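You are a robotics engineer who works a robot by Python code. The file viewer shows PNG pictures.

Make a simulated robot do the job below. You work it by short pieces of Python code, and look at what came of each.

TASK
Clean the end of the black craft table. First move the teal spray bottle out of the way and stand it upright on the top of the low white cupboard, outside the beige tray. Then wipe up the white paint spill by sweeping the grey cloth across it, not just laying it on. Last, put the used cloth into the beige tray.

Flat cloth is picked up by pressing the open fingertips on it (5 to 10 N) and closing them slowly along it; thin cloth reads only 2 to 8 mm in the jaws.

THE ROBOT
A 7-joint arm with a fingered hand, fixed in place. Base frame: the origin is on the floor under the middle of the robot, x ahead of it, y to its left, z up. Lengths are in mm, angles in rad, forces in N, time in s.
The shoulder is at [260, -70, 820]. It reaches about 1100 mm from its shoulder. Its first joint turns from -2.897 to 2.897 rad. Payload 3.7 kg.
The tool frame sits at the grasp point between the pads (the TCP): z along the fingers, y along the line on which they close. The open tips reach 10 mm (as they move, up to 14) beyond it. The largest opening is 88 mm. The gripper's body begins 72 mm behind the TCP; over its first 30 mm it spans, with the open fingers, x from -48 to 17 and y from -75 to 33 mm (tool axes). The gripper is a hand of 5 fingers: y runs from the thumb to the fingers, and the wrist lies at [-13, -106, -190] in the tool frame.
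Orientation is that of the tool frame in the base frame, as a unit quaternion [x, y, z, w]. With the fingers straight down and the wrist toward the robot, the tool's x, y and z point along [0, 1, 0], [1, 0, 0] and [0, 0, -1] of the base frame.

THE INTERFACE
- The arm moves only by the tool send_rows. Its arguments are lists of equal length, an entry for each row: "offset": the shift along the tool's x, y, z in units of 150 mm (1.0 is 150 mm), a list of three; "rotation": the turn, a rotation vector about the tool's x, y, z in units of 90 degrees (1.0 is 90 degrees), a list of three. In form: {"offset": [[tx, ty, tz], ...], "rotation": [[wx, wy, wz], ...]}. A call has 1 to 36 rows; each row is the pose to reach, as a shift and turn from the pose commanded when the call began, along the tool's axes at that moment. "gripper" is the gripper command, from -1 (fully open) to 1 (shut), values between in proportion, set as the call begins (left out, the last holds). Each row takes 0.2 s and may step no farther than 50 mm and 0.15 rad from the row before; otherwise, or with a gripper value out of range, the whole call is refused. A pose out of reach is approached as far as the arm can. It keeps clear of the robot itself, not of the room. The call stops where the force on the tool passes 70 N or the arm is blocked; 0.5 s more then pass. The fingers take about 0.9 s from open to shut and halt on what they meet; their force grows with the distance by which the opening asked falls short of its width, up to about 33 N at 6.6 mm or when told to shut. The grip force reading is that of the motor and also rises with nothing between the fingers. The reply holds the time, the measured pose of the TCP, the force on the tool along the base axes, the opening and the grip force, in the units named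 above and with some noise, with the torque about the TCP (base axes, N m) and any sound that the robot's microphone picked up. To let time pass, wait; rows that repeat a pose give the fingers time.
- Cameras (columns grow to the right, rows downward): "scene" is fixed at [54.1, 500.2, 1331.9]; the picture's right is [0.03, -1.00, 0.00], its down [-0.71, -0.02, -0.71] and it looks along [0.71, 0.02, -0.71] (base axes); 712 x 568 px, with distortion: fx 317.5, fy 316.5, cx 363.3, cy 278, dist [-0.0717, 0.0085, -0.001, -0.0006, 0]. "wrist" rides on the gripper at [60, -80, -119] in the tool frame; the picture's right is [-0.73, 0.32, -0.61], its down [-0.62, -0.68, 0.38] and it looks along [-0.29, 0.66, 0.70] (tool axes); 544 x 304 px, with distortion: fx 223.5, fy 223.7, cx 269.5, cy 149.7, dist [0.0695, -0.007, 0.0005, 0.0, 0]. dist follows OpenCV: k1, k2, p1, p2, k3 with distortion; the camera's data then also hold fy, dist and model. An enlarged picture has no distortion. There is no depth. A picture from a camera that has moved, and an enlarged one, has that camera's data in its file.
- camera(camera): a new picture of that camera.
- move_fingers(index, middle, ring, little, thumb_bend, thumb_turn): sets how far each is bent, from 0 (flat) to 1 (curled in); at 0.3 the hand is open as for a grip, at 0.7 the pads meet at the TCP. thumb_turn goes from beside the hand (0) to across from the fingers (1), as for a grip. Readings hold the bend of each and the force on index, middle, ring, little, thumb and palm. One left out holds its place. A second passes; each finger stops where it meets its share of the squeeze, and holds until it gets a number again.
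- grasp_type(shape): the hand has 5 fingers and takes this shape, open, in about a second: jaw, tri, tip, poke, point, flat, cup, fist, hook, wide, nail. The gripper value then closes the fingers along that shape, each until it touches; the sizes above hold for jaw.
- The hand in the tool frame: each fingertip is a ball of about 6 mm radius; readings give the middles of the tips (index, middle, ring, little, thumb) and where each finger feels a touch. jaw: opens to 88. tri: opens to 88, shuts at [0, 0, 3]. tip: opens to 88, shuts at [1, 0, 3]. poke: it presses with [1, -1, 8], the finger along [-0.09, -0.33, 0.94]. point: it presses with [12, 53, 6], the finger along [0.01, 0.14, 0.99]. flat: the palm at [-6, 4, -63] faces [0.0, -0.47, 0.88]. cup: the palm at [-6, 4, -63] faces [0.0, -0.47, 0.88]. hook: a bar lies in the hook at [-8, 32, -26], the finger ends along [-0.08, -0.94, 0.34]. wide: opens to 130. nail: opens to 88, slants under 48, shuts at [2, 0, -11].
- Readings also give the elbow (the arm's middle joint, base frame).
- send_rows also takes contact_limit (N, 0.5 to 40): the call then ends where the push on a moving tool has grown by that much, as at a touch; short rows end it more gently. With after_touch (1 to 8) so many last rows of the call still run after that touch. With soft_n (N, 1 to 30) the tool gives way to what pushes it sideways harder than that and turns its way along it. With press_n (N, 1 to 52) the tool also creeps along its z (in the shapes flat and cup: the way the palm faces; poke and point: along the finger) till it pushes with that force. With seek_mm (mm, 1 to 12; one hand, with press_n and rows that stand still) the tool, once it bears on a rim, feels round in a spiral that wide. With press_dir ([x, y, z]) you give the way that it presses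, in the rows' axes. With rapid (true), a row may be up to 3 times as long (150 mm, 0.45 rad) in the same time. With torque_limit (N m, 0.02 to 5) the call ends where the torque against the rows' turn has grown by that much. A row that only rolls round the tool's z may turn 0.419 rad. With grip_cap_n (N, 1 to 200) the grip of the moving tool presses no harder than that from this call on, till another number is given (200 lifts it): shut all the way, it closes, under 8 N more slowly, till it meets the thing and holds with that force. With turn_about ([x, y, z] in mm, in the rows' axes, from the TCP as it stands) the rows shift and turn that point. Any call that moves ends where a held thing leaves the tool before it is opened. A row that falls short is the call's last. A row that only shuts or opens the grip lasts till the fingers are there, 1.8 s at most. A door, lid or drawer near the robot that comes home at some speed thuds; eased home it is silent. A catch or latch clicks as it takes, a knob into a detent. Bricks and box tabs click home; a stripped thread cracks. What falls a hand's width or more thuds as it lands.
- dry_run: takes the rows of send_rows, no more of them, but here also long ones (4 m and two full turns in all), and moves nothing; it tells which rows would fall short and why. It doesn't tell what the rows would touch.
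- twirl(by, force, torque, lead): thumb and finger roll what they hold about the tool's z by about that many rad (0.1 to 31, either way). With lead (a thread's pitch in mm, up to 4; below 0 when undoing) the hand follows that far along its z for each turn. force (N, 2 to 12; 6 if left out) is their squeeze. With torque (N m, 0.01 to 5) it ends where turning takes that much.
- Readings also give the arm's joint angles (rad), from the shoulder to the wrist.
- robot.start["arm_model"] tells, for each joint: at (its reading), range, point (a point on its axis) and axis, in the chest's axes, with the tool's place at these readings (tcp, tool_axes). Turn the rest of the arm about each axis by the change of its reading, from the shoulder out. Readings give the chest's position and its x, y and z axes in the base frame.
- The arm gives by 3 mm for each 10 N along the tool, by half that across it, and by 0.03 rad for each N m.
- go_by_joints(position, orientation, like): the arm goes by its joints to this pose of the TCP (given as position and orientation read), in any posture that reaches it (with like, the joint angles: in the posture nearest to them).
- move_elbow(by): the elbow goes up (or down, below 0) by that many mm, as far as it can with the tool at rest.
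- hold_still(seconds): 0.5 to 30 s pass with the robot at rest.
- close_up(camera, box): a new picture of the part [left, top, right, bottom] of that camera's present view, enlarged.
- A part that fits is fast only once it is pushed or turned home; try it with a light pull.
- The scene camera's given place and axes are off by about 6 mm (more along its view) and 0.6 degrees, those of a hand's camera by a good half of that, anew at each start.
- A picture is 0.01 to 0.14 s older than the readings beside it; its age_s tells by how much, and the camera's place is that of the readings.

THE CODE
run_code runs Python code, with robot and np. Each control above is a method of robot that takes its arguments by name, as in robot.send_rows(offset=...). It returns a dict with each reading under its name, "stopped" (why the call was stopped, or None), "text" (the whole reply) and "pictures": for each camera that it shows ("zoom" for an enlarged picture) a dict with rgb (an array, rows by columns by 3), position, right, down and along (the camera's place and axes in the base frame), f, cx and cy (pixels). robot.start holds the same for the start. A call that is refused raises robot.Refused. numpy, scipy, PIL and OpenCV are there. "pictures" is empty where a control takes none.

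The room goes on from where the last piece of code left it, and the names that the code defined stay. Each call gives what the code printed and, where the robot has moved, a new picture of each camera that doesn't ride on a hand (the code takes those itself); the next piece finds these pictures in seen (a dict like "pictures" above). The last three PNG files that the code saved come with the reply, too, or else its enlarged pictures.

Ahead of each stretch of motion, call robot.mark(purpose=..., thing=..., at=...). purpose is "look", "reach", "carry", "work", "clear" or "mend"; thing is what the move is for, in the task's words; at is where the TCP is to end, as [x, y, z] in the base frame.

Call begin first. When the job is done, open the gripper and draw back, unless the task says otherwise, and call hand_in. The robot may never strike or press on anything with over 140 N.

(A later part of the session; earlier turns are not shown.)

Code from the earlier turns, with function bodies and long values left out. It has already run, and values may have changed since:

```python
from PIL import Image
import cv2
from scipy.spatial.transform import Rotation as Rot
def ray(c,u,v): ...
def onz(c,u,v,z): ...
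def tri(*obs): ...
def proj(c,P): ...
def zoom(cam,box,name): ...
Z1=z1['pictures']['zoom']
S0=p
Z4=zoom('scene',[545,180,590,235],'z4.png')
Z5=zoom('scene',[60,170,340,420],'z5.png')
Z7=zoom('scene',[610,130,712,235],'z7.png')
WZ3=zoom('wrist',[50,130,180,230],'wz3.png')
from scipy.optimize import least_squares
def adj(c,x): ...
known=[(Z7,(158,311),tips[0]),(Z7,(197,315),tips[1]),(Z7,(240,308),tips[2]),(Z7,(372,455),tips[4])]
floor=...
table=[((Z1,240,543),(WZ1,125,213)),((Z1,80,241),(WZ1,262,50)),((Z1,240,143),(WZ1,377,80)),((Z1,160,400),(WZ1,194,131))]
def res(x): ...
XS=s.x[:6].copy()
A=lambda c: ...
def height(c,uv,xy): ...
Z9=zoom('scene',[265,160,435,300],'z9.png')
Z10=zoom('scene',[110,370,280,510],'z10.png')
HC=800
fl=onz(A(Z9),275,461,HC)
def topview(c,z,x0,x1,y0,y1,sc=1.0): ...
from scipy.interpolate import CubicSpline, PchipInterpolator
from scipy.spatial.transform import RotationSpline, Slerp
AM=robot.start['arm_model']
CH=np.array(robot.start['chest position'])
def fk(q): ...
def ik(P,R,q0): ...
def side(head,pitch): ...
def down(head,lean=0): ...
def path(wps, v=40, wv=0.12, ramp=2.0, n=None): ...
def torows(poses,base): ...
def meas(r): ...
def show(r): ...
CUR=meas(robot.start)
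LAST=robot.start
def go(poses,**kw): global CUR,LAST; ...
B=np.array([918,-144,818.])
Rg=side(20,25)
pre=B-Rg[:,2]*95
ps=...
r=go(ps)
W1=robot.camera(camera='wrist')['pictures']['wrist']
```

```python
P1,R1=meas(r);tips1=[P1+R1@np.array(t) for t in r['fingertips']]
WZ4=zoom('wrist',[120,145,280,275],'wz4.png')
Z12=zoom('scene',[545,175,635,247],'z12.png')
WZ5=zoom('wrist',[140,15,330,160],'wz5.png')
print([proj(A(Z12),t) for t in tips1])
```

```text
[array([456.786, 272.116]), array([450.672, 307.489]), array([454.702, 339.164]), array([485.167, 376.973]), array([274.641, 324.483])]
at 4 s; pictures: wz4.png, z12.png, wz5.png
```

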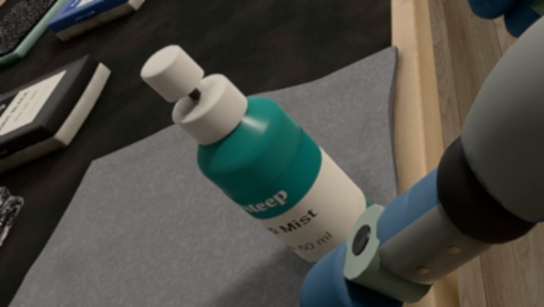

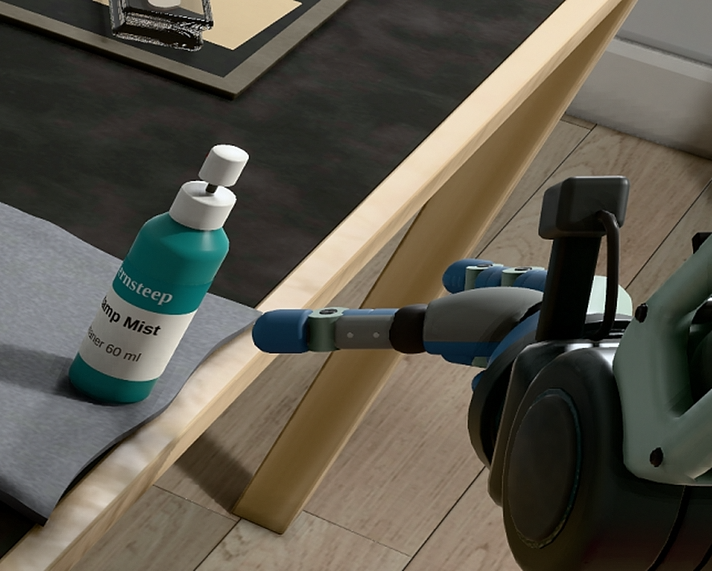

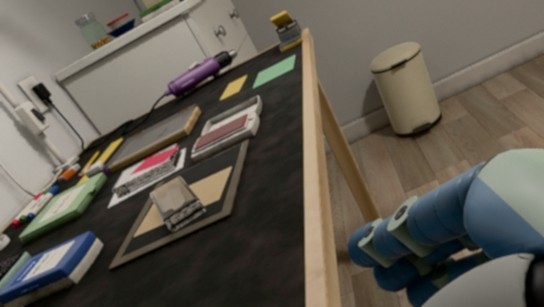

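```python
def adjw(c,x):
    c=dict(c);M=np.c_[c['right'],c['down'],c['along']];R=Rot.from_rotvec(M@x[3:6]).as_matrix()
    c['position']=np.array(c['position'])+M@x[:3]
    for k in('right','down','along'):c[k]=R@np.array(c[k])
    return c
known+= [(Z12,(272,330),tips1[4]),(Z12,(460,277),tips1[0])]
table+=[((Z12,235,98),(WZ5,230,214)),((Z1,333,55),(WZ5,110,268)),((Z1,612,38),(WZ5,249,140)),((Z1,240,143),(WZ4,92,161))]
free=[((Z4,433,124),(WZ4,158,61)),((Z4,403,179),(WZ4,196,96)),((Z4,477,349),(WZ4,394,46)),((Z7,304,62),(WZ5,308,28))]
def res(x):
    xs,xw,h=x[:6],x[6:12],x[12]
    r=list(xs[:3]/6)+list(xs[3:]/0.0105)+list(xw[:3]/3.5)+list(xw[3:]/0.006)
    for c,uv,P in known:
        r+=list((proj(adj(c,xs),P)-uv)/6)
    for lst,z in((floor,0),(table,h)):
        for a,b in lst:
            P=onz(adj(a[0],xs),a[1],a[2],z)
            r+=list((proj(adjw(b[0],xw),P)-b[1:])/2.5)
    for i,(a,b) in enumerate(free):
        P=x[13+3*i:16+3*i]
        r+=list((proj(adj(a[0],xs),P)-a[1:])/3)+list((proj(adjw(b[0],xw),P)-b[1:])/2.5)
    return np.array(r)
x0=np.r_[XS,np.zeros(6),761,np.concatenate([tri((A(a[0]),*a[1:]),b)[0] for a,b in free])]
s=least_squares(res,x0,x_scale=[1,1,1,.001,.001,.001]*2+[1]*(len(x0)-12),loss='soft_l1')
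print(s.x[:3],np.degrees(s.x[3:6]),s.x[6:9],np.degrees(s.x[9:12]),s.x[12]);print(s.x[13:].reshape(-1,3));print(s.fun)
print(np.sqrt(np.diag(np.linalg.inv(s.jac.T@s.jac))))
XS=s.x[:6].copy();XW=s.x[6:12].copy();H=s.x[12];AW=lambda c:adjw(c,XW)
print('base',height(A(Z4),(264,445),s.x[13:16]),'shoulder',height(A(Z4),(368,243),s.x[13:16]))
print('R corner',height(A(Z9),(617,263),onz(AW(WZ3),151,70,0)))
fl=onz(A(Z10),565,461,0);print(fl,height(A(Z10),(152,100),fl))
```

```text
[ -3.614 -11.682   4.939] [-0.961 -0.599 -0.341] [0.627 4.222 9.665] [-0.128  0.058 -0.079] 763.2920251086658
[[  917.685  -140.872   882.411]
 [  918.358  -141.354   863.884]
 [  980.695  -242.665   767.079]
 [ 1843.423 -1116.011   761.734]]
[-0.602 -1.947  0.823 -1.597 -0.995 -0.566  0.179  1.206  2.761 -0.371
  0.169 -0.231  0.668  0.629  0.519  0.268  0.101  0.088 -0.823  0.426
  0.235 -0.096 -0.453  0.041  0.413  0.081 -0.516  0.37   0.218 -0.171
 -0.558 -0.498  1.044 -0.347 -0.112  0.212 -1.545 -0.001  0.382  0.807
  0.045  0.883 -0.822 -0.918  0.184  0.37  -0.957  0.424 -0.344  0.046
  0.881 -0.733  0.002 -0.008  0.004  0.006  0.021 -0.252  0.153  0.182
 -0.039 -0.12   0.175  0.066  0.054  0.036 -0.141  0.062]
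[ 4.93   5.235  2.517  0.004  0.004  0.004  2.117  2.103  5.206  0.003
  0.003  0.006  2.893  5.046  3.428  2.832  5.03   3.421  2.948  7.558
  5.501  4.848 59.358 52.593 17.248]
base (array([ 916.477, -142.53 ,  768.126]), np.float64(2.0506242547376923)) shoulder (array([ 917.605, -140.982,  841.966]), np.float64(0.13485392478395103))
R corner (array([834.646, 348.693, 797.748]), np.float64(4.355490603070065))
[281.27  894.083   0.   ] (array([281.34 , 894.043, 799.161]), np.float64(0.08115461451883985))
at 4 s; pictures: none, as the robot has not moved
```

```python
B=np.array([916.,-142.5,820.])
robot.mark(purpose='reach',thing='teal spray bottle',at=B.tolist())
r=go(path([CUR,(B,Rg)],v=22,ramp=1.5))
if not r['stopped'] and np.linalg.norm(r['force'])<3:
    r=go([(B,Rg)],gripper=1,grip_cap_n=14)
    print(r['text'])
W2=robot.camera(camera='wrist')['pictures']['wrist'];Image.fromarray(W2['rgb']).resize((1088,608)).save('w.png')
Z13=zoom('scene',[535,170,625,242],'z13.png')
```

```text
{'stopped': None, 'time': 6.1, 'position': [914.5, -140.8, 820.0], 'orientation': [0.831, 0.148, 0.528, -0.095], 'force': [0.1, 0.2, 0.2], 'wrist_torque': [-0.02, -0.01, 0.0], 'width': 88.0, 'grip_force': 0.1, 'finger forces': [0.0, 0.0, 0.1, 0.0, 0.1, 0.0], 'joint angles': [-0.576, 0.518, -0.775, 2.25, 0.108, -0.672, 1.62], 'elbow': [490.0, 46.0, 1211.7]}
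{'stopped': None, 'time': 9.0, 'position': [914.5, -140.9, 819.8], 'orientation': [0.831, 0.148, 0.528, -0.095], 'force': [-0.4, -0.6, -0.1], 'wrist_torque': [0.0, -0.01, 0.02], 'width': 27.7, 'grip_force': 13.8, 'finger forces': [6.6, 3.9, 1.6, 0.0, 12.1, 0.0], 'joint angles': [-0.576, 0.518, -0.775, 2.25, 0.108, -0.672, 1.62], 'elbow': [492.1, 47.1, 1210.5]}
time: 9.0
position: [914.5, -140.9, 819.8]
orientation: [0.831, 0.148, 0.528, -0.095]
force: [-0.4, -0.6, -0.1]
mean force: [-0.19, -0.1, -0.04]
wrist_torque: [0.0, -0.01, 0.02]
width: 27.7
grip_force: 13.8
shape: jaw
bend: [0.57, 0.57, 0.61, 0.62, 0.55, 1.0]
finger forces: [6.6, 3.9, 1.6, 0.0, 12.1, 0.0]
fingertips: [[5.0, 19.6, 2.4], [-9.2, 19.7, 4.0], [-22.3, 16.2, -0.1], [-36.2, 16.9, -10.4], [0.9, -21.9, 2.5]]
touch: [[5.0, 15.1, 2.6], [-9.2, 15.8, 4.8], [-21.9, 13.0, 1.1], -, [1.1, -18.2, 3.2]]
joint angles: [-0.576, 0.518, -0.775, 2.25, 0.108, -0.672, 1.62]
elbow: [492.1, 47.1, 1210.5]
joints allow a turn about the tool's z of: [5.236, -6.283]
chest position: [260.7, -0.3, 819.8]
chest axes: [[1.0, 0.0, -0.0012], [0.0, 1.0, 0.0001], [0.0012, -0.0001, 1.0]]
at 9 s; pictures: scene, w.png, z13.png
```

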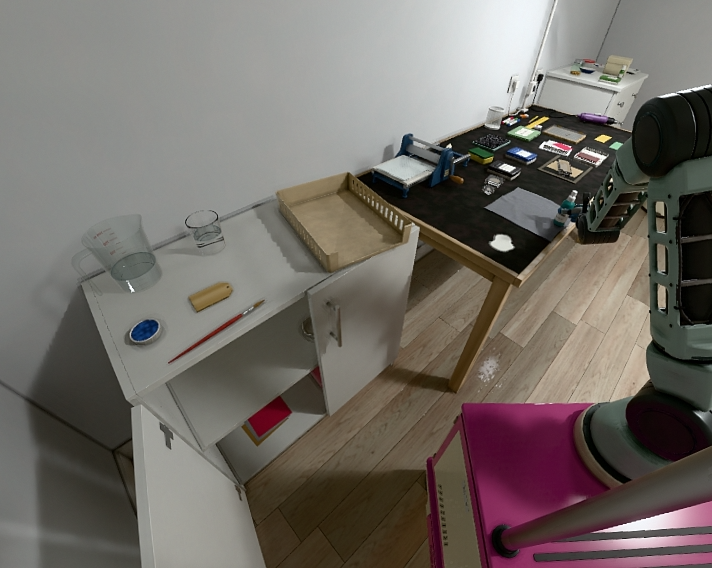

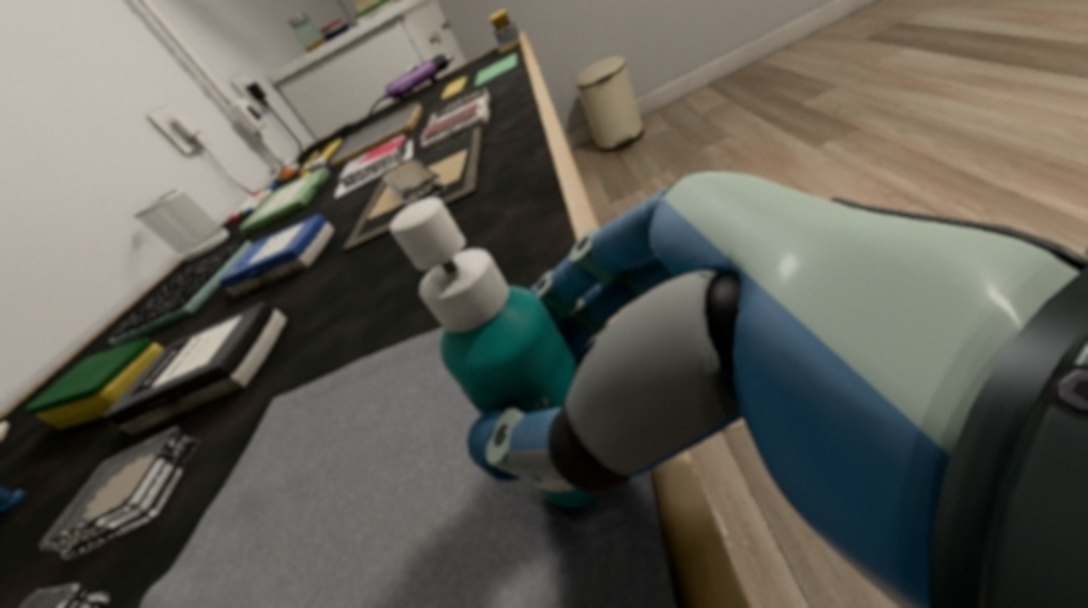

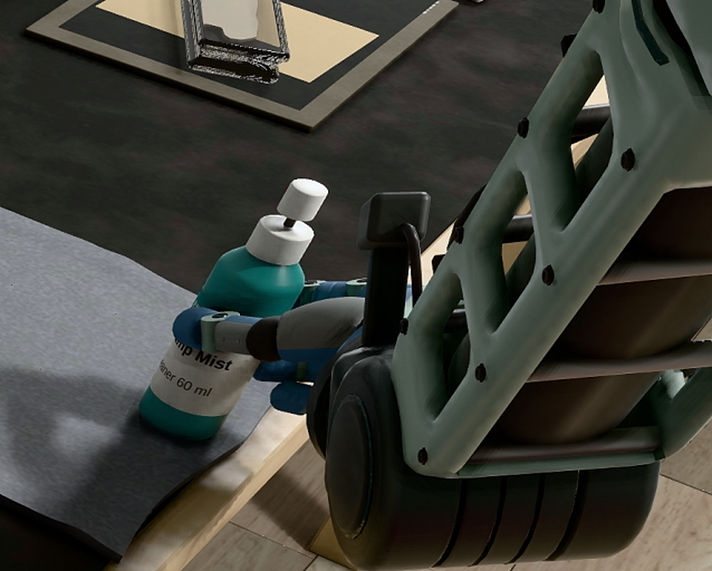

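```python
WZ6=zoom('wrist',[170,85,330,265],'wz6.png')
print('top',tri((A(Z13),310,187),(AW(W2),418/2,215/2)),'collar',tri((A(Z13),287,227),(AW(W2),452/2,270/2)))
print('base',onz(A(Z13),184,413,768), 'before',onz(A(Z12),114,378,768))
for z in (550,600,650,700):print(z,onz(A(S0),506,541,z),onz(A(S0),645,450,z))
Rp=side(60,25);PL=np.array([635,762,853.])
wps=[CUR,(B+[-1,1,45],Rg),(np.array([890,-40,950.]),side(24,25)),(np.array([790,330,985.]),side(42,25)),(np.array([665,690,960.]),side(58,25)),(PL+[0,0,28],Rp)]
ps=path(wps,v=45,wv=0.11,ramp=3)
q=np.array(LAST['joint angles'])
for i,(P,R) in enumerate(ps):
    q,e=ik(P,R,q);print(i,P.round(),q.round(2),round(e,1),fk(q)[2][3].round())
print(robot.dry_run(**torows(ps,CUR))['text'])
```

```text
top (array([ 922.433, -145.389,  879.488]), [0.5, 0.5]) collar (array([ 919.713, -143.275,  862.566]), [0.0, 0.0])
base [ 919.164 -142.745  768.   ] before [ 918.738 -145.011  768.   ]
550 [110.538 190.862 550.   ] [ 281.213 -205.34   550.   ]
600 [106.722 209.777 600.   ] [ 266.551 -161.248  600.   ]
650 [102.906 228.691 650.   ] [ 251.89  -117.157  650.   ]
700 [ 99.09  247.606 700.   ] [237.228 -73.065 700.   ]
0 [ 916. -143.  827.] [-0.58  0.51 -0.78  2.24  0.11 -0.66  1.61] 0.0 [ 488.   44. 1213.]
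1 [ 916. -143.  850.] [-0.6   0.46 -0.81  2.23  0.11 -0.61  1.58] 0.0 [ 470.   38. 1225.]
2 [ 913. -133.  885.] [-0.67  0.39 -0.86  2.22  0.13 -0.53  1.52] 0.0 [ 438.   31. 1242.]
3 [ 905. -103.  917.] [-0.81  0.32 -0.94  2.21  0.23 -0.46  1.41] 0.0 [ 402.   31. 1255.]
4 [896. -66. 939.] [-1.01  0.29 -1.06  2.21  0.37 -0.41  1.28] 0.0 [ 371.   38. 1262.]
5 [886. -25. 955.] [-1.22  0.28 -1.2   2.21  0.5  -0.37  1.18] 0.0 [ 346.   52. 1264.]
6 [876.  17. 968.] [-1.41  0.3  -1.33  2.2   0.59 -0.33  1.12] 0.0 [ 323.   69. 1263.]
7 [865.  59. 976.] [-1.56  0.34 -1.43  2.2   0.66 -0.29  1.1 ] 0.0 [ 303.   92. 1257.]
8 [854. 102. 981.] [-1.67  0.4  -1.49  2.18  0.71 -0.25  1.09] 0.0 [ 283.  117. 1249.]
9 [843. 145. 983.] [-1.74  0.46 -1.51  2.17  0.76 -0.21  1.1 ] 0.0 [ 265.  142. 1238.]
10 [831. 189. 984.] [-1.8   0.52 -1.53  2.14  0.8  -0.17  1.11] 0.0 [ 247.  166. 1224.]
11 [819. 232. 983.] [-1.85  0.58 -1.54  2.12  0.84 -0.12  1.13] 0.0 [ 229.  190. 1208.]
12 [807. 275. 983.] [-1.89  0.66 -1.54  2.08  0.88 -0.07  1.15] 0.0 [ 211.  214. 1189.]
13 [794. 317. 984.] [-1.92  0.73 -1.56  2.04  0.91 -0.    1.18] 0.0 [ 193.  238. 1167.]
14 [781. 360. 987.] [-1.94  0.82 -1.58  1.98  0.93  0.07  1.22] 0.0 [ 175.  261. 1140.]
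15 [767. 402. 992.] [-1.96  0.9  -1.61  1.92  0.94  0.16  1.28] 0.0 [ 160.  282. 1112.]
16 [753. 445. 996.] [-1.97  0.97 -1.63  1.85  0.94  0.24  1.34] 0.0 [ 149.  299. 1086.]
17 [ 739.  487. 1000.] [-1.97  1.03 -1.65  1.78  0.93  0.31  1.4 ] 0.0 [ 142.  313. 1062.]
18 [ 724.  529. 1002.] [-1.97  1.09 -1.67  1.7   0.93  0.38  1.46] 0.0 [ 138.  325. 1040.]
19 [ 710.  571. 1000.] [-1.96  1.14 -1.68  1.61  0.92  0.43  1.52] 0.0 [ 137.  336. 1020.]
20 [694. 613. 994.] [-1.95  1.18 -1.68  1.53  0.92  0.48  1.58] 0.0 [ 138.  345. 1000.]
21 [679. 653. 982.] [-1.94  1.23 -1.67  1.45  0.92  0.51  1.63] 0.0 [141. 354. 980.]
22 [665. 690. 960.] [-1.92  1.28 -1.66  1.38  0.93  0.52  1.68] 0.0 [144. 362. 959.]
23 [652. 721. 931.] [-1.91  1.34 -1.67  1.32  0.94  0.54  1.75] 0.0 [147. 371. 931.]
24 [643. 744. 904.] [-1.9   1.39 -1.67  1.27  0.94  0.56  1.81] 0.0 [150. 377. 907.]
25 [637. 758. 887.] [-1.89  1.42 -1.67  1.24  0.94  0.56  1.85] 0.0 [153. 380. 893.]
26 [635. 762. 881.] [-1.89  1.43 -1.67  1.23  0.94  0.57  1.86] 0.0 [154. 381. 888.]
every row is in reach
fingertips at the last pose, as now bent (base frame): [[653.0, 757.0, 885.0], [651.0, 752.0, 873.0], [643.0, 747.0, 861.0], [636.0, 734.0, 854.0], [616.0, 776.0, 882.0]]
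at 9 s; pictures: scene, wz6.png
```

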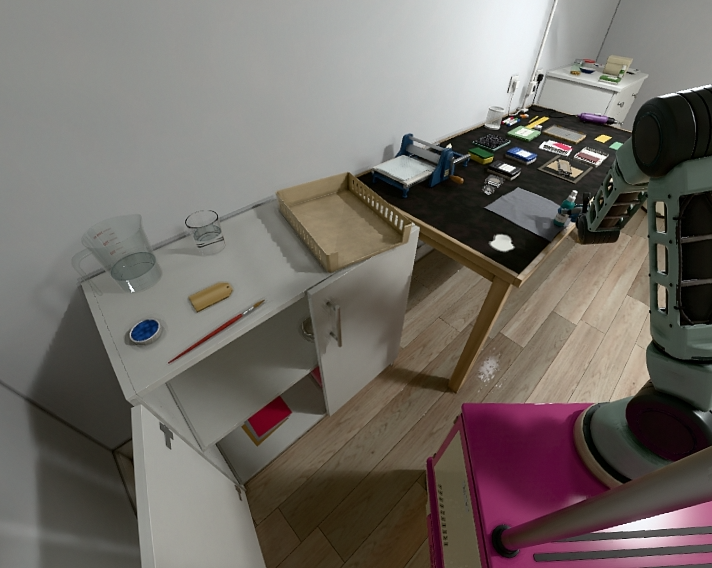

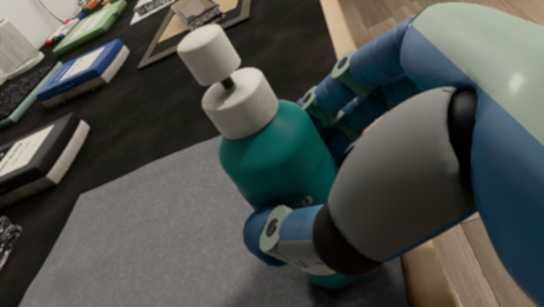

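```python
d=robot.dry_run(**torows(ps,CUR));print({k:v for k,v in d.items() if k not in('pictures',)})
def sim(ps,q=None,verbose=False):
    q=np.array(LAST['joint angles']) if q is None else q;md=1e9;me=0
    for i,(P,R) in enumerate(ps):
        q,e=ik(P,R,q);pts=fk(q)[2];me=max(me,e)
        seg=np.r_[np.linspace(pts[1],pts[3],8),np.linspace(pts[3],pts[5],8)]
        md=min(md,np.linalg.norm(seg[:,:2]-[102,232],axis=1).min())
        if verbose:print(i,P.round(),q.round(2),round(e,1),pts[3].round())
    return round(md),round(me,1),q.round(2),pts[3].round()
for hs in [(24,42,58,60),(35,65,70,70),(40,80,75,70),(45,90,80,72),(20,20,55,60),(10,10,55,60),(30,60,80,80),(35,70,90,90)]:
    wps=[CUR,(B+[-1,1,45],Rg),(np.array([890,-40,950.]),side(hs[0],25)),(np.array([790,330,985.]),side(hs[1],25)),(np.array([665,690,960.]),side(hs[2],25)),(PL+[0,0,28],side(hs[3],25))]
    print(hs,sim(path(wps,v=45,wv=0.11,ramp=3)))
```

```text
{'stopped': None, 'text': 'every row is in reach\nfingertips at the last pose, as now bent (base frame): [[653.0, 757.0, 885.0], [651.0, 752.0, 873.0], [643.0, 747.0, 861.0], [636.0, 734.0, 854.0], [616.0, 776.0, 882.0]]', 'every row is in reach': '', 'fingertips at the last pose, as now bent (base frame)': [[653.0, 757.0, 885.0], [651.0, 752.0, 873.0], [643.0, 747.0, 861.0], [636.0, 734.0, 854.0], [616.0, 776.0, 882.0]]}
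(24, 42, 58, 60) (62, np.float64(0.0), array([-1.89,  1.43, -1.67,  1.23,  0.94,  0.57,  1.86]), array([154., 381., 888.]))
(35, 65, 70, 70) (150, np.float64(0.1), array([-1.64,  0.87, -0.65,  1.33,  1.91, -0.38,  0.08]), array([ 259.,  308., 1097.]))
(40, 80, 75, 70) (92, np.float64(0.0), array([-1.88,  1.16, -1.29,  1.33,  0.58,  0.22,  1.85]), array([168., 355., 995.]))
(45, 90, 80, 72) (102, np.float64(0.0), array([-1.85,  1.09, -1.17,  1.35,  0.26,  0.15,  2.06]), array([ 182.,  345., 1023.]))
(20, 20, 55, 60) (75, np.float64(0.0), array([-1.89,  1.43, -1.66,  1.23,  0.92,  0.56,  1.87]), array([154., 381., 891.]))
(10, 10, 55, 60) (77, np.float64(0.0), array([-1.89,  1.41, -1.64,  1.23,  0.88,  0.55,  1.89]), array([154., 380., 897.]))
(30, 60, 80, 80) (128, np.float64(0.0), array([-1.76,  0.95, -0.96,  1.4 ,  1.18, -0.02,  0.92]), array([ 219.,  324., 1070.]))
(35, 70, 90, 90) (195, np.float64(0.0), array([-1.51,  0.78, -0.53,  1.43,  0.46, -0.18,  1.27]), array([ 304.,  283., 1125.]))
at 9 s; pictures: scene
```

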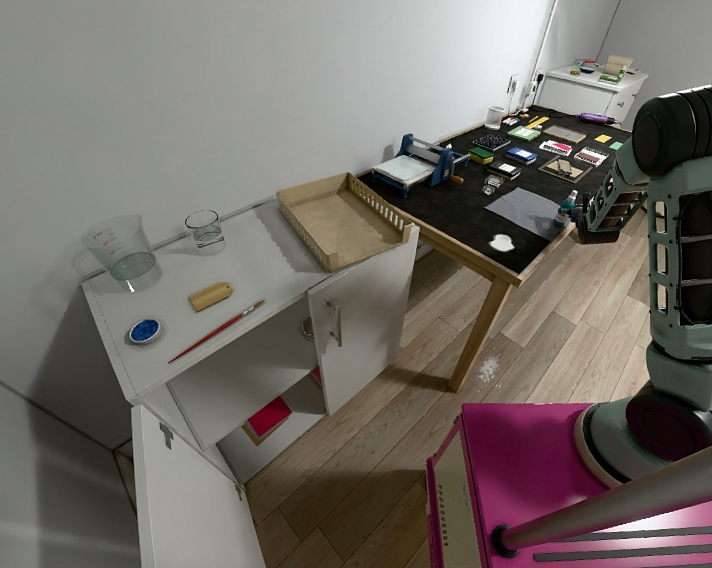

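```python
PL=np.array([612,772,853.])
for hs in [(33,65,85,85),(35,70,88,88),(30,58,82,85)]:
    wps=[CUR,(B+[-1,1,45],Rg),(np.array([885,-40,940.]),side(hs[0],25)),(np.array([770,330,970.]),side(hs[1],25)),(np.array([635,700,950.]),side(hs[2],25)),(PL+[0,0,28],side(hs[3],25))]
    ps=path(wps,v=45,wv=0.11,ramp=3)
    print(hs,sim(ps,verbose=hs[0]==35))
```

```text
(33, 65, 85, 85) (156, np.float64(0.0), array([-1.65,  0.84, -0.7 ,  1.41,  1.02, -0.14,  0.87]), array([ 257.,  300., 1108.]))
0 [ 916. -143.  827.] [-0.58  0.51 -0.78  2.24  0.11 -0.66  1.61] 0.0 [ 488.   44. 1213.]
1 [ 916. -144.  850.] [-0.6   0.46 -0.81  2.23  0.11 -0.61  1.58] 0.0 [ 470.   38. 1224.]
2 [ 912. -133.  885.] [-0.63  0.38 -0.82  2.22  0.07 -0.54  1.54] 0.0 [ 437.   21. 1244.]
3 [ 903. -100.  914.] [-0.67  0.28 -0.81  2.23  0.02 -0.5   1.5 ] 0.0 [ 402.    4. 1260.]
4 [891. -61. 933.] [-0.74  0.21 -0.81  2.24  0.02 -0.46  1.45] 0.0 [ 373.   -8. 1270.]
5 [879. -20. 946.] [-0.81  0.16 -0.8   2.25  0.06 -0.44  1.37] 0.0 [ 352.  -17. 1276.]
6 [867.  22. 956.] [-0.89  0.12 -0.79  2.25  0.13 -0.42  1.29] 0.0 [ 336.  -24. 1280.]
7 [855.  64. 962.] [-0.95  0.09 -0.77  2.26  0.18 -0.41  1.23] 0.0 [ 325.  -28. 1282.]
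8 [842. 107. 966.] [-1.    0.08 -0.74  2.26  0.21 -0.4   1.19] 0.0 [ 319.  -29. 1283.]
9 [829. 150. 968.] [-1.04  0.08 -0.71  2.25  0.23 -0.39  1.17] 0.0 [ 317.  -25. 1283.]
10 [816. 193. 968.] [-1.08  0.09 -0.67  2.24  0.22 -0.39  1.18] 0.0 [ 317.  -18. 1282.]
11 [802. 235. 968.] [-1.11  0.1  -0.63  2.22  0.21 -0.39  1.2 ] 0.0 [ 318.   -9. 1281.]
12 [788. 278. 968.] [-1.13  0.12 -0.59  2.2   0.19 -0.38  1.22] 0.0 [ 319.    2. 1279.]
13 [773. 320. 969.] [-1.15  0.14 -0.55  2.16  0.17 -0.37  1.24] 0.0 [ 321.   14. 1277.]
14 [759. 362. 973.] [-1.22  0.17 -0.55  2.12  0.24 -0.35  1.2 ] 0.0 [ 320.   29. 1274.]
15 [743. 404. 978.] [-1.29  0.2  -0.56  2.07  0.32 -0.33  1.14] 0.0 [ 316.   47. 1270.]
16 [728. 446. 983.] [-1.37  0.24 -0.58  2.02  0.4  -0.3   1.09] 0.0 [ 312.   67. 1265.]
17 [712. 488. 987.] [-1.43  0.28 -0.61  1.95  0.47 -0.27  1.06] 0.0 [ 306.   89. 1258.]
18 [697. 530. 990.] [-1.49  0.34 -0.63  1.88  0.52 -0.24  1.04] 0.0 [ 299.  113. 1249.]
19 [681. 571. 989.] [-1.53  0.39 -0.64  1.81  0.56 -0.21  1.03] 0.0 [ 293.  139. 1238.]
20 [666. 613. 985.] [-1.55  0.46 -0.64  1.73  0.59 -0.18  1.04] 0.0 [ 288.  166. 1224.]
21 [651. 654. 974.] [-1.56  0.52 -0.61  1.66  0.6  -0.16  1.05] 0.0 [ 288.  192. 1207.]
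22 [638. 692. 955.] [-1.54  0.59 -0.57  1.59  0.6  -0.16  1.07] 0.0 [ 291.  217. 1189.]
23 [626. 727. 928.] [-1.56  0.67 -0.58  1.52  0.64 -0.16  1.08] 0.0 [ 285.  248. 1163.]
24 [618. 752. 903.] [-1.59  0.75 -0.61  1.47  0.68 -0.16  1.09] 0.0 [ 278.  273. 1138.]
25 [614. 767. 886.] [-1.6   0.8  -0.62  1.44  0.71 -0.16  1.1 ] 0.0 [ 274.  288. 1122.]
26 [612. 772. 881.] [-1.6   0.81 -0.63  1.42  0.72 -0.16  1.1 ] 0.0 [ 273.  293. 1116.]
(35, 70, 88, 88) (169, np.float64(0.0), array([-1.6 ,  0.81, -0.63,  1.42,  0.72, -0.16,  1.1 ]), array([ 273.,  293., 1116.]))
(30, 58, 82, 85) (152, np.float64(0.0), array([-1.59,  0.81, -0.59,  1.41,  1.12, -0.2 ,  0.71]), array([ 275.,  292., 1117.]))
at 9 s; pictures: none, as the robot has not moved
```

```python
hs=(35,70,88,88);Rp=side(88,25)
wps=[CUR,(B+[-1,1,45],Rg),(np.array([885,-40,940.]),side(hs[0],25)),(np.array([770,330,970.]),side(hs[1],25)),(np.array([635,700,950.]),side(hs[2],25)),(PL+[0,0,24],Rp)]
ps=path(wps,v=42,wv=0.11,ramp=3.5)
print(len(ps),robot.dry_run(**torows(ps,CUR))['text'])
robot.mark(purpose='carry',thing='teal spray bottle',at=PL.tolist())
r=go(ps);print(r['fingertips'])
W3=robot.camera(camera='wrist')['pictures']['wrist'];Image.fromarray(W3['rgb']).resize((1088,608)).save('w.png')
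Z14=zoom('scene',[190,190,340,320],'z14.png')
```

```text
30 every row is in reach
fingertips at the last pose, as now bent (base frame): [[631.0, 777.0, 881.0], [631.0, 771.0, 869.0], [626.0, 763.0, 857.0], [627.0, 748.0, 850.0], [589.0, 776.0, 878.0]]
{'stopped': None, 'time': 16.1, 'position': [612.8, 773.6, 878.2], 'orientation': [0.607, 0.586, 0.386, -0.374], 'force': [0.5, 0.3, -1.3], 'wrist_torque': [0.02, 0.0, 0.02], 'width': 27.4, 'grip_force': 14.0, 'finger forces': [7.6, 3.0, 2.2, 0.1, 12.4, 0.1], 'joint angles': [-1.593, 0.808, -0.607, 1.422, 0.77, -0.169, 1.04], 'elbow': [276.8, 291.6, 1116.3]}
[[5.0, 19.6, 2.4], [-9.2, 19.7, 4.0], [-22.3, 16.2, -0.1], [-35.8, 16.4, -10.1], [-0.2, -22.0, 1.6]]
at 16 s; pictures: scene, w.png, z14.png
```

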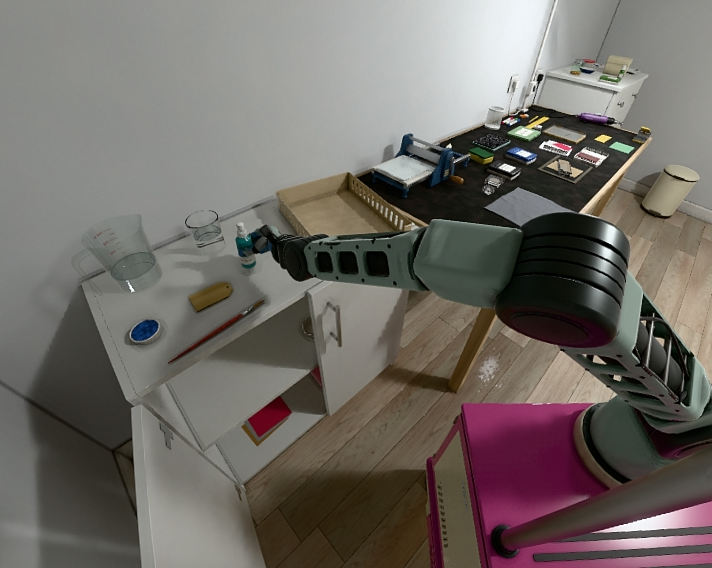

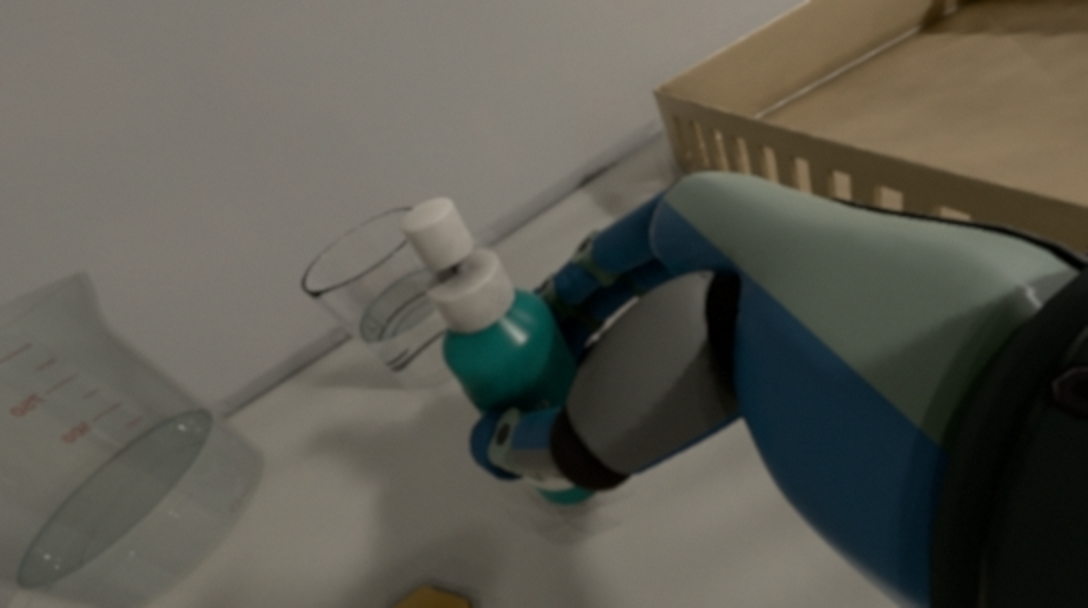

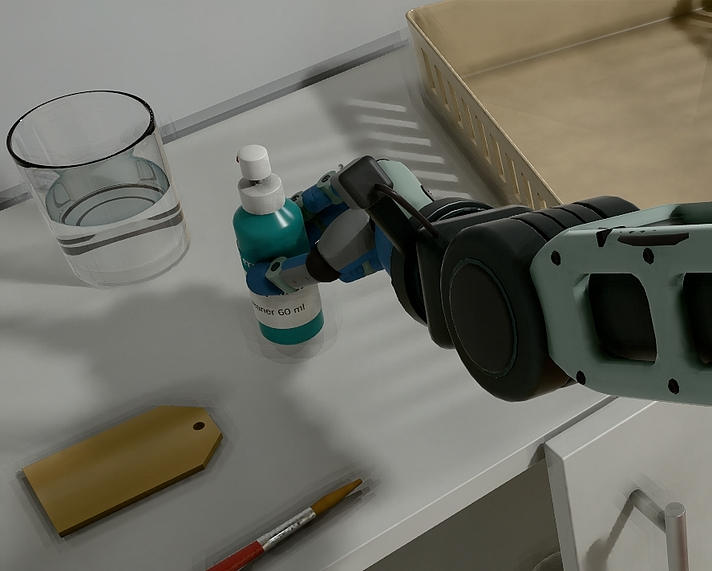

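```python
P3,R3=meas(r)
WZ7=zoom('wrist',[170,85,330,265],'wz7.png')
Z15=zoom('scene',[215,215,285,275],'z15.png')
top=tri((A(Z14),252,153),(AW(W3),431/2,213/2));print(top)
print('tray corner',tri((A(Z9),55,131),(AW(W3),654/2,92/2)),'tag tip',tri((A(Z14),205,407),(AW(W3),433/2,587/2)))
im=Z15['rgb'].copy()
for t in r['fingertips']:
    q=proj(A(Z15),P3+R3@np.array(t));cv2.circle(im,tuple(int(round(a)) for a in q),3,(255,0,0),-1)
Image.fromarray(im).save('z15.png')
print(R3.T@(top[0]-P3))
```

```text
(array([603.006, 761.298, 943.963]), [0.2, 0.2])
tray corner (array([888.621, 767.102, 862.762]), [3.3, 3.3]) tag tip (array([562.449, 817.311, 811.981]), [10.1, 10.1])
[ 54.248  -9.476 -39.235]
at 16 s; pictures: wz7.png, z15.png
```

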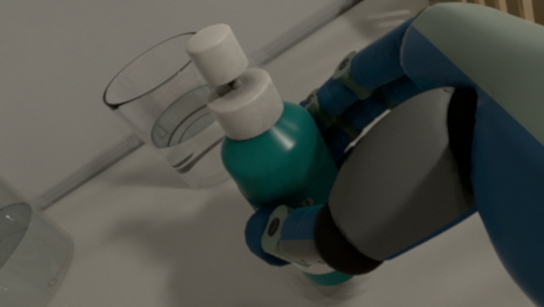

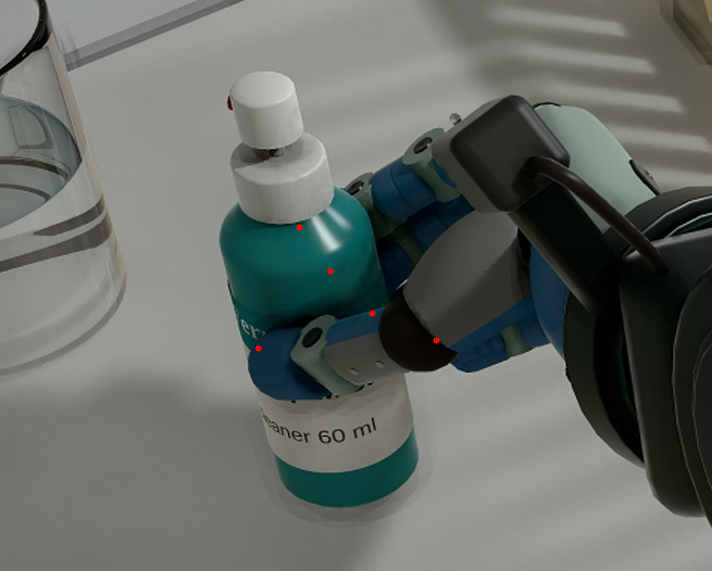

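```python
def plane(c,a,b):
    n=np.cross(ray(c,*a)[1],ray(c,*b)[1]);return n/np.linalg.norm(n)
n1=plane(A(Z15),(264,87),(349,464))
n2=plane(AW(WZ7),(210,41),(277,160))
print(np.degrees(np.arcsin(n1[2])),n1,np.degrees(np.arcsin(n2[2])),n2)
ax=np.cross(n1,n2);print(np.linalg.norm(ax));ax/=np.linalg.norm(ax)*np.sign(ax[2]);print(ax)
n2b=plane(AW(WZ6),(201,42),(276,160));print('before lift, wrist',np.degrees(np.arcsin(n2b[2])),n2b)
n0=plane(AW(WZ4),(158,61),(313,208));print('standing, wrist',np.degrees(np.arcsin(n0[2])))
n0=plane(A(Z4),(433,124),(264,447));print('standing, scene',np.degrees(np.arcsin(n0[2])))
n0=plane(A(Z13),(310,187),(184,413));print('gripped, scene',np.degrees(np.arcsin(n0[2])),n0)
```

```text
3.7040324719745112 [-0.404  0.913  0.065] 3.479999085929778 [-0.667  0.743  0.061]
0.30914465069971475
[ 0.024 -0.06   0.998]
before lift, wrist 1.2252831137557638 [0.403 0.915 0.021]
standing, wrist -0.6972404381375629
standing, scene -1.1723619669022916
gripped, scene 0.20866825978622802 [0.589 0.808 0.004]
at 16 s; pictures: none, as the robot has not moved
```

```python
ax=np.array([0.026,-0.06,0.998]);ax/=np.linalg.norm(ax)
Rc=Rot.from_rotvec(np.cross(ax,[0,0,1])).as_matrix();Rp2=Rc@Rp
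sl=Slerp([0,1],Rot.from_matrix([Rp,Rp2]))
zs=[873,868.5,864,861,858.5,856.5,854.5,852.5,850.5,848.5,846.5,844.5,842.5]
ps=[(np.array([612,772,z]),sl(min(1,(i+1)/3)).as_matrix()) for i,z in enumerate(zs)]
r=go(ps,contact_limit=2.5);print(r['text'])
Z16=zoom('scene',[215,220,285,280],'z16.png')
```

```text
{'stopped': "stopped in row 9: the force on the tool changed by as much as was asked; the commanded pose now lies on the row's line, as far along as the tool got", 'time': 18.5, 'position': [611.1, 774.0, 854.2], 'orientation': [0.612, 0.601, 0.377, -0.35], 'force': [-0.6, 0.9, 0.0], 'wrist_torque': [-0.01, 0.01, -0.01], 'width': 27.4, 'grip_force': 14.0, 'finger forces': [8.1, 2.9, 2.0, 0.0, 12.9, 0.0], 'joint angles': [-1.623, 0.846, -0.656, 1.422, 0.791, -0.147, 1.014], 'elbow': [264.2, 302.3, 1103.5]}
time: 18.5
position: [611.1, 774.0, 854.2]
orientation: [0.612, 0.601, 0.377, -0.35]
force: [-0.6, 0.9, 0.0]
wrist_torque: [-0.01, 0.01, -0.01]
width: 27.4
grip_force: 14.0
shape: jaw
bend: [0.57, 0.57, 0.62, 0.62, 0.55, 1.0]
finger forces: [8.1, 2.9, 2.0, 0.0, 12.9, 0.0]
fingertips: [[5.0, 19.6, 2.4], [-9.2, 19.7, 4.0], [-24.1, 14.6, 0.3], [-35.8, 16.4, -10.1], [0.8, -22.5, 1.5]]
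touch: [[4.4, 17.3, 2.3], [-9.0, 16.2, 3.6], [-21.1, 12.9, 3.7], -, [1.3, -17.9, 2.9]]
joint angles: [-1.623, 0.846, -0.656, 1.422, 0.791, -0.147, 1.014]
elbow: [264.2, 302.3, 1103.5]
joints allow a turn about the tool's z of: [2.618, -6.283]
chest position: [260.5, 0.9, 820.0]
chest axes: [[1.0, 0.0, -0.0008], [0.0, 1.0, -0.0011], [0.0008, 0.0011, 1.0]]
stopped in row 9: the force on the tool changed by as much as was asked; the commanded pose now lies on the row's line, as far along as the tool got
at 19 s; pictures: scene, z16.png
```

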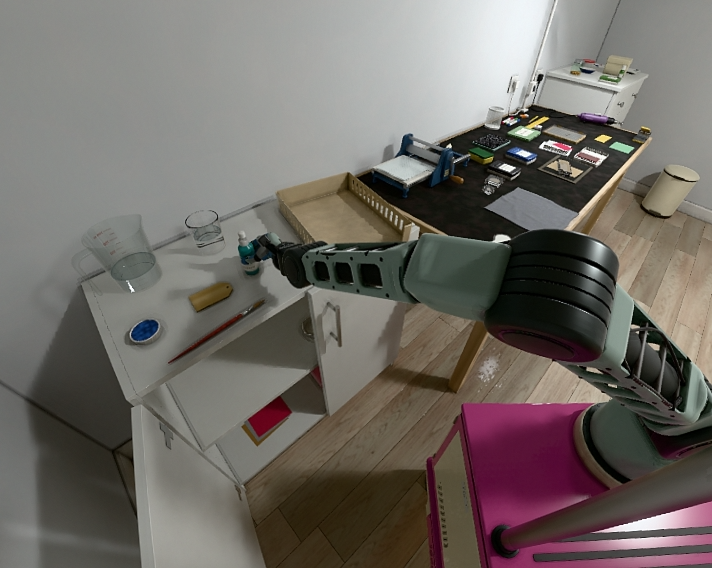

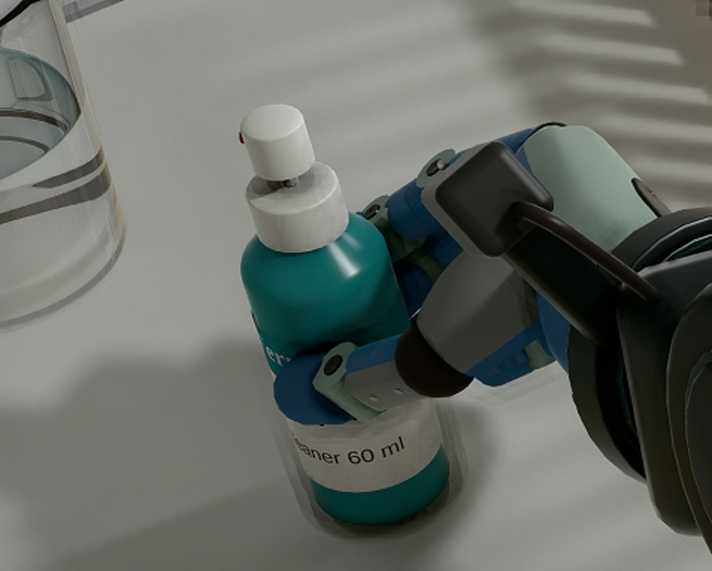

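```python
robot.mark(purpose='clear',thing='teal spray bottle',at=[610,690,910])
r=go([CUR],gripper=-1)
Z17=zoom('scene',[215,220,285,280],'z17.png')
Z18=zoom('scene',[475,160,595,256],'z18.png')
Image.fromarray(topview(A(Z18),764,750,1250,-300,200,1.6)).save('t2.png')
```

```text
{'stopped': None, 'time': 23.7, 'position': [611.0, 774.1, 854.2], 'orientation': [0.612, 0.601, 0.377, -0.35], 'force': [-0.8, -0.4, 0.1], 'wrist_torque': [0.0, -0.04, -0.04], 'width': 82.7, 'grip_force': 0.0, 'finger forces': [0.0, 0.1, 0.0, 0.0, 0.1, 0.0], 'joint angles': [-1.623, 0.846, -0.654, 1.424, 0.791, -0.148, 1.014], 'elbow': [264.2, 302.3, 1103.5]}
at 24 s; pictures: scene, z17.png, z18.png, t2.png
```

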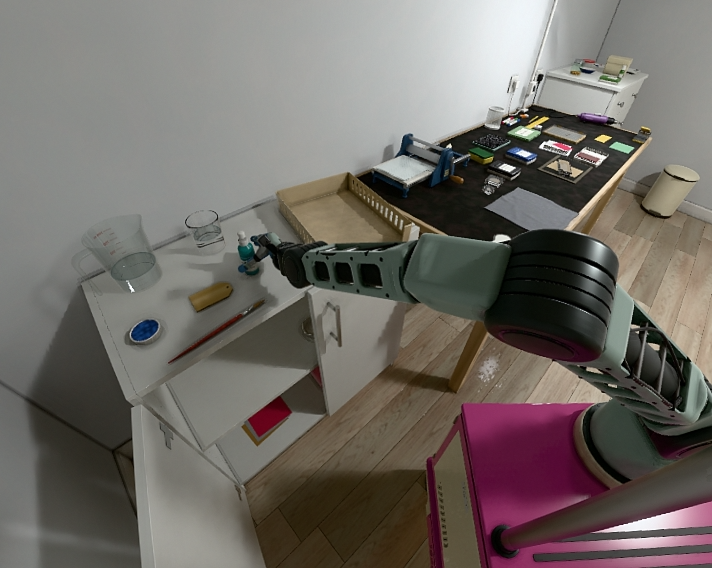

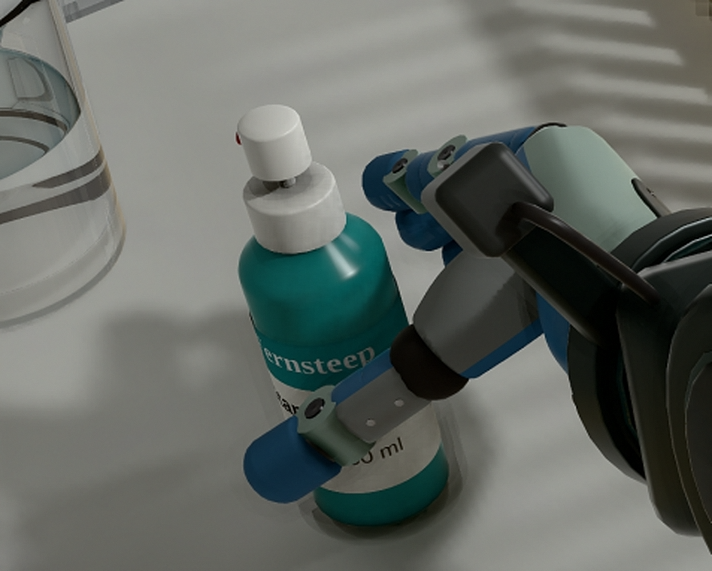

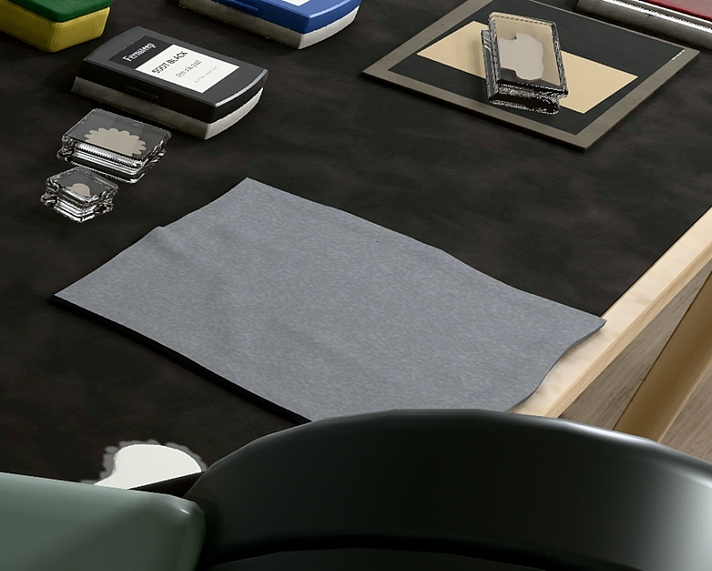

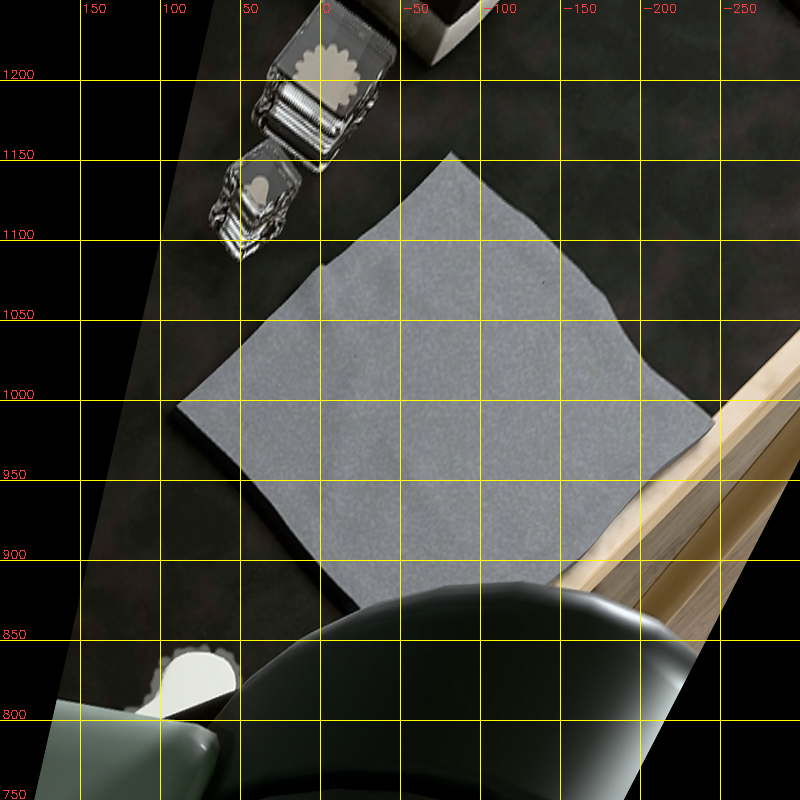

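```python
C=np.array([985,-76,790.]);Rd=down(-45,1)
Pc,Rcur=CUR;sl=Slerp([0,1],Rot.from_matrix([Rcur,Rd]))
for fr in [(0.12,0.6),(0.2,0.7),(0.3,0.8)]:
    wps=[CUR,(Pc+[-2,-45,42],Rcur),(np.array([665,570,985.]),sl(fr[0]).as_matrix()),(np.array([870,180,950.]),sl(fr[1]).as_matrix()),(C+[-5,12,50],Rd),(C,Rd)]
    ps=path(wps,v=44,wv=0.12,ramp=3)
    print(fr,len(ps),sim(ps,verbose=fr[0]==0.2))
    print(robot.dry_run(**torows(ps,CUR))['text'])
```

```text
(0.12, 0.6) 27 (152, np.float64(0.0), array([-0.77,  0.83, -1.07,  1.65,  0.45,  0.54,  0.52]), array([ 543.,  154., 1119.]))
every row is in reach
fingertips at the last pose, as now bent (base frame): [[1023.0, -109.0, 794.0], [1013.0, -119.0, 793.0], [1003.0, -129.0, 796.0], [991.0, -135.0, 811.0], [949.0, -42.0, 793.0]]
0 [611. 769. 859.] [-1.62  0.83 -0.64  1.43  0.78 -0.15  1.01] 0.0 [ 268.  299. 1109.]
1 [609. 753. 875.] [-1.62  0.78 -0.63  1.48  0.76 -0.16  1.01] 0.0 [ 268.  284. 1127.]
2 [609. 726. 899.] [-1.62  0.7  -0.63  1.55  0.73 -0.16  0.99] 0.0 [ 267.  259. 1154.]
3 [615. 691. 925.] [-1.72  0.66 -0.79  1.6   0.75 -0.06  0.98] 0.0 [ 244.  241. 1170.]
4 [627. 655. 948.] [-1.79  0.63 -0.92  1.64  0.74  0.04  0.99] 0.0 [ 229.  225. 1183.]
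5 [642. 619. 967.] [-1.83  0.6  -1.03  1.67  0.71  0.13  1.  ] 0.0 [ 221.  209. 1194.]
6 [659. 581. 981.] [-1.86  0.57 -1.11  1.7   0.67  0.21  1.  ] 0.0 [ 220.  195. 1204.]
7 [679. 543. 992.] [-1.87  0.54 -1.19  1.72  0.63  0.29  0.99] 0.0 [ 221.  184. 1212.]
8 [699. 504. 997.] [-1.87  0.52 -1.24  1.73  0.59  0.35  0.99] 0.0 [ 225.  175. 1218.]
9 [719. 466. 999.] [-1.85  0.51 -1.29  1.74  0.55  0.41  0.97] 0.0 [ 232.  168. 1222.]
10 [740. 427. 997.] [-1.82  0.49 -1.32  1.75  0.52  0.46  0.95] 0.0 [ 241.  164. 1226.]
11 [761. 389. 992.] [-1.78  0.49 -1.33  1.76  0.49  0.5   0.92] 0.0 [ 253.  161. 1228.]
12 [782. 351. 985.] [-1.72  0.49 -1.34  1.77  0.47  0.54  0.89] 0.0 [ 266.  160. 1228.]
13 [802. 313. 977.] [-1.66  0.49 -1.33  1.77  0.45  0.57  0.86] 0.0 [ 281.  160. 1228.]
14 [822. 274. 969.] [-1.58  0.49 -1.32  1.77  0.44  0.59  0.82] 0.0 [ 298.  160. 1226.]
15 [842. 236. 961.] [-1.5   0.5  -1.31  1.76  0.43  0.61  0.78] 0.0 [ 316.  161. 1224.]
16 [862. 197. 953.] [-1.42  0.52 -1.29  1.75  0.42  0.63  0.74] 0.0 [ 336.  161. 1220.]
17 [880. 158. 946.] [-1.33  0.53 -1.27  1.74  0.41  0.64  0.69] 0.0 [ 358.  160. 1216.]
18 [899. 119. 940.] [-1.24  0.55 -1.25  1.72  0.41  0.65  0.65] 0.0 [ 381.  157. 1211.]
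19 [917.  80. 932.] [-1.14  0.57 -1.22  1.69  0.41  0.66  0.61] 0.0 [ 405.  154. 1205.]
20 [934.  41. 923.] [-1.05  0.6  -1.2   1.67  0.41  0.67  0.57] 0.0 [ 431.  152. 1196.]
21 [951.   3. 908.] [-0.96  0.65 -1.18  1.64  0.41  0.67  0.54] 0.0 [ 459.  149. 1183.]
22 [966. -32. 886.] [-0.89  0.7  -1.16  1.62  0.42  0.66  0.52] 0.0 [ 487.  149. 1166.]
23 [978. -58. 853.] [-0.83  0.77 -1.14  1.61  0.42  0.64  0.53] 0.0 [ 515.  155. 1143.]
24 [983. -70. 819.] [-0.8   0.81 -1.11  1.63  0.44  0.59  0.52] 0.0 [ 532.  156. 1127.]
25 [984. -75. 797.] [-0.78  0.83 -1.08  1.64  0.45  0.55  0.52] 0.0 [ 540.  156. 1120.]
26 [985. -76. 790.] [-0.77  0.84 -1.07  1.65  0.46  0.54  0.51] 0.0 [ 543.  155. 1117.]
(0.2, 0.7) 27 (121, np.float64(0.0), array([-0.77,  0.84, -1.07,  1.65,  0.46,  0.54,  0.51]), array([ 543.,  155., 1117.]))
every row is in reach
fingertips at the last pose, as now bent (base frame): [[1023.0, -109.0, 794.0], [1013.0, -119.0, 793.0], [1003.0, -129.0, 796.0], [991.0, -135.0, 811.0], [949.0, -42.0, 793.0]]
(0.3, 0.8) 27 (164, np.float64(0.2), array([-0.34,  0.59, -0.35,  1.65,  2.55, -0.57, -1.82]), array([ 540.,   14., 1186.]))
every row is in reach
fingertips at the last pose, as now bent (base frame): [[1023.0, -109.0, 794.0], [1013.0, -119.0, 793.0], [1003.0, -129.0, 796.0], [991.0, -135.0, 811.0], [949.0, -42.0, 793.0]]
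at 24 s; pictures: scene
```

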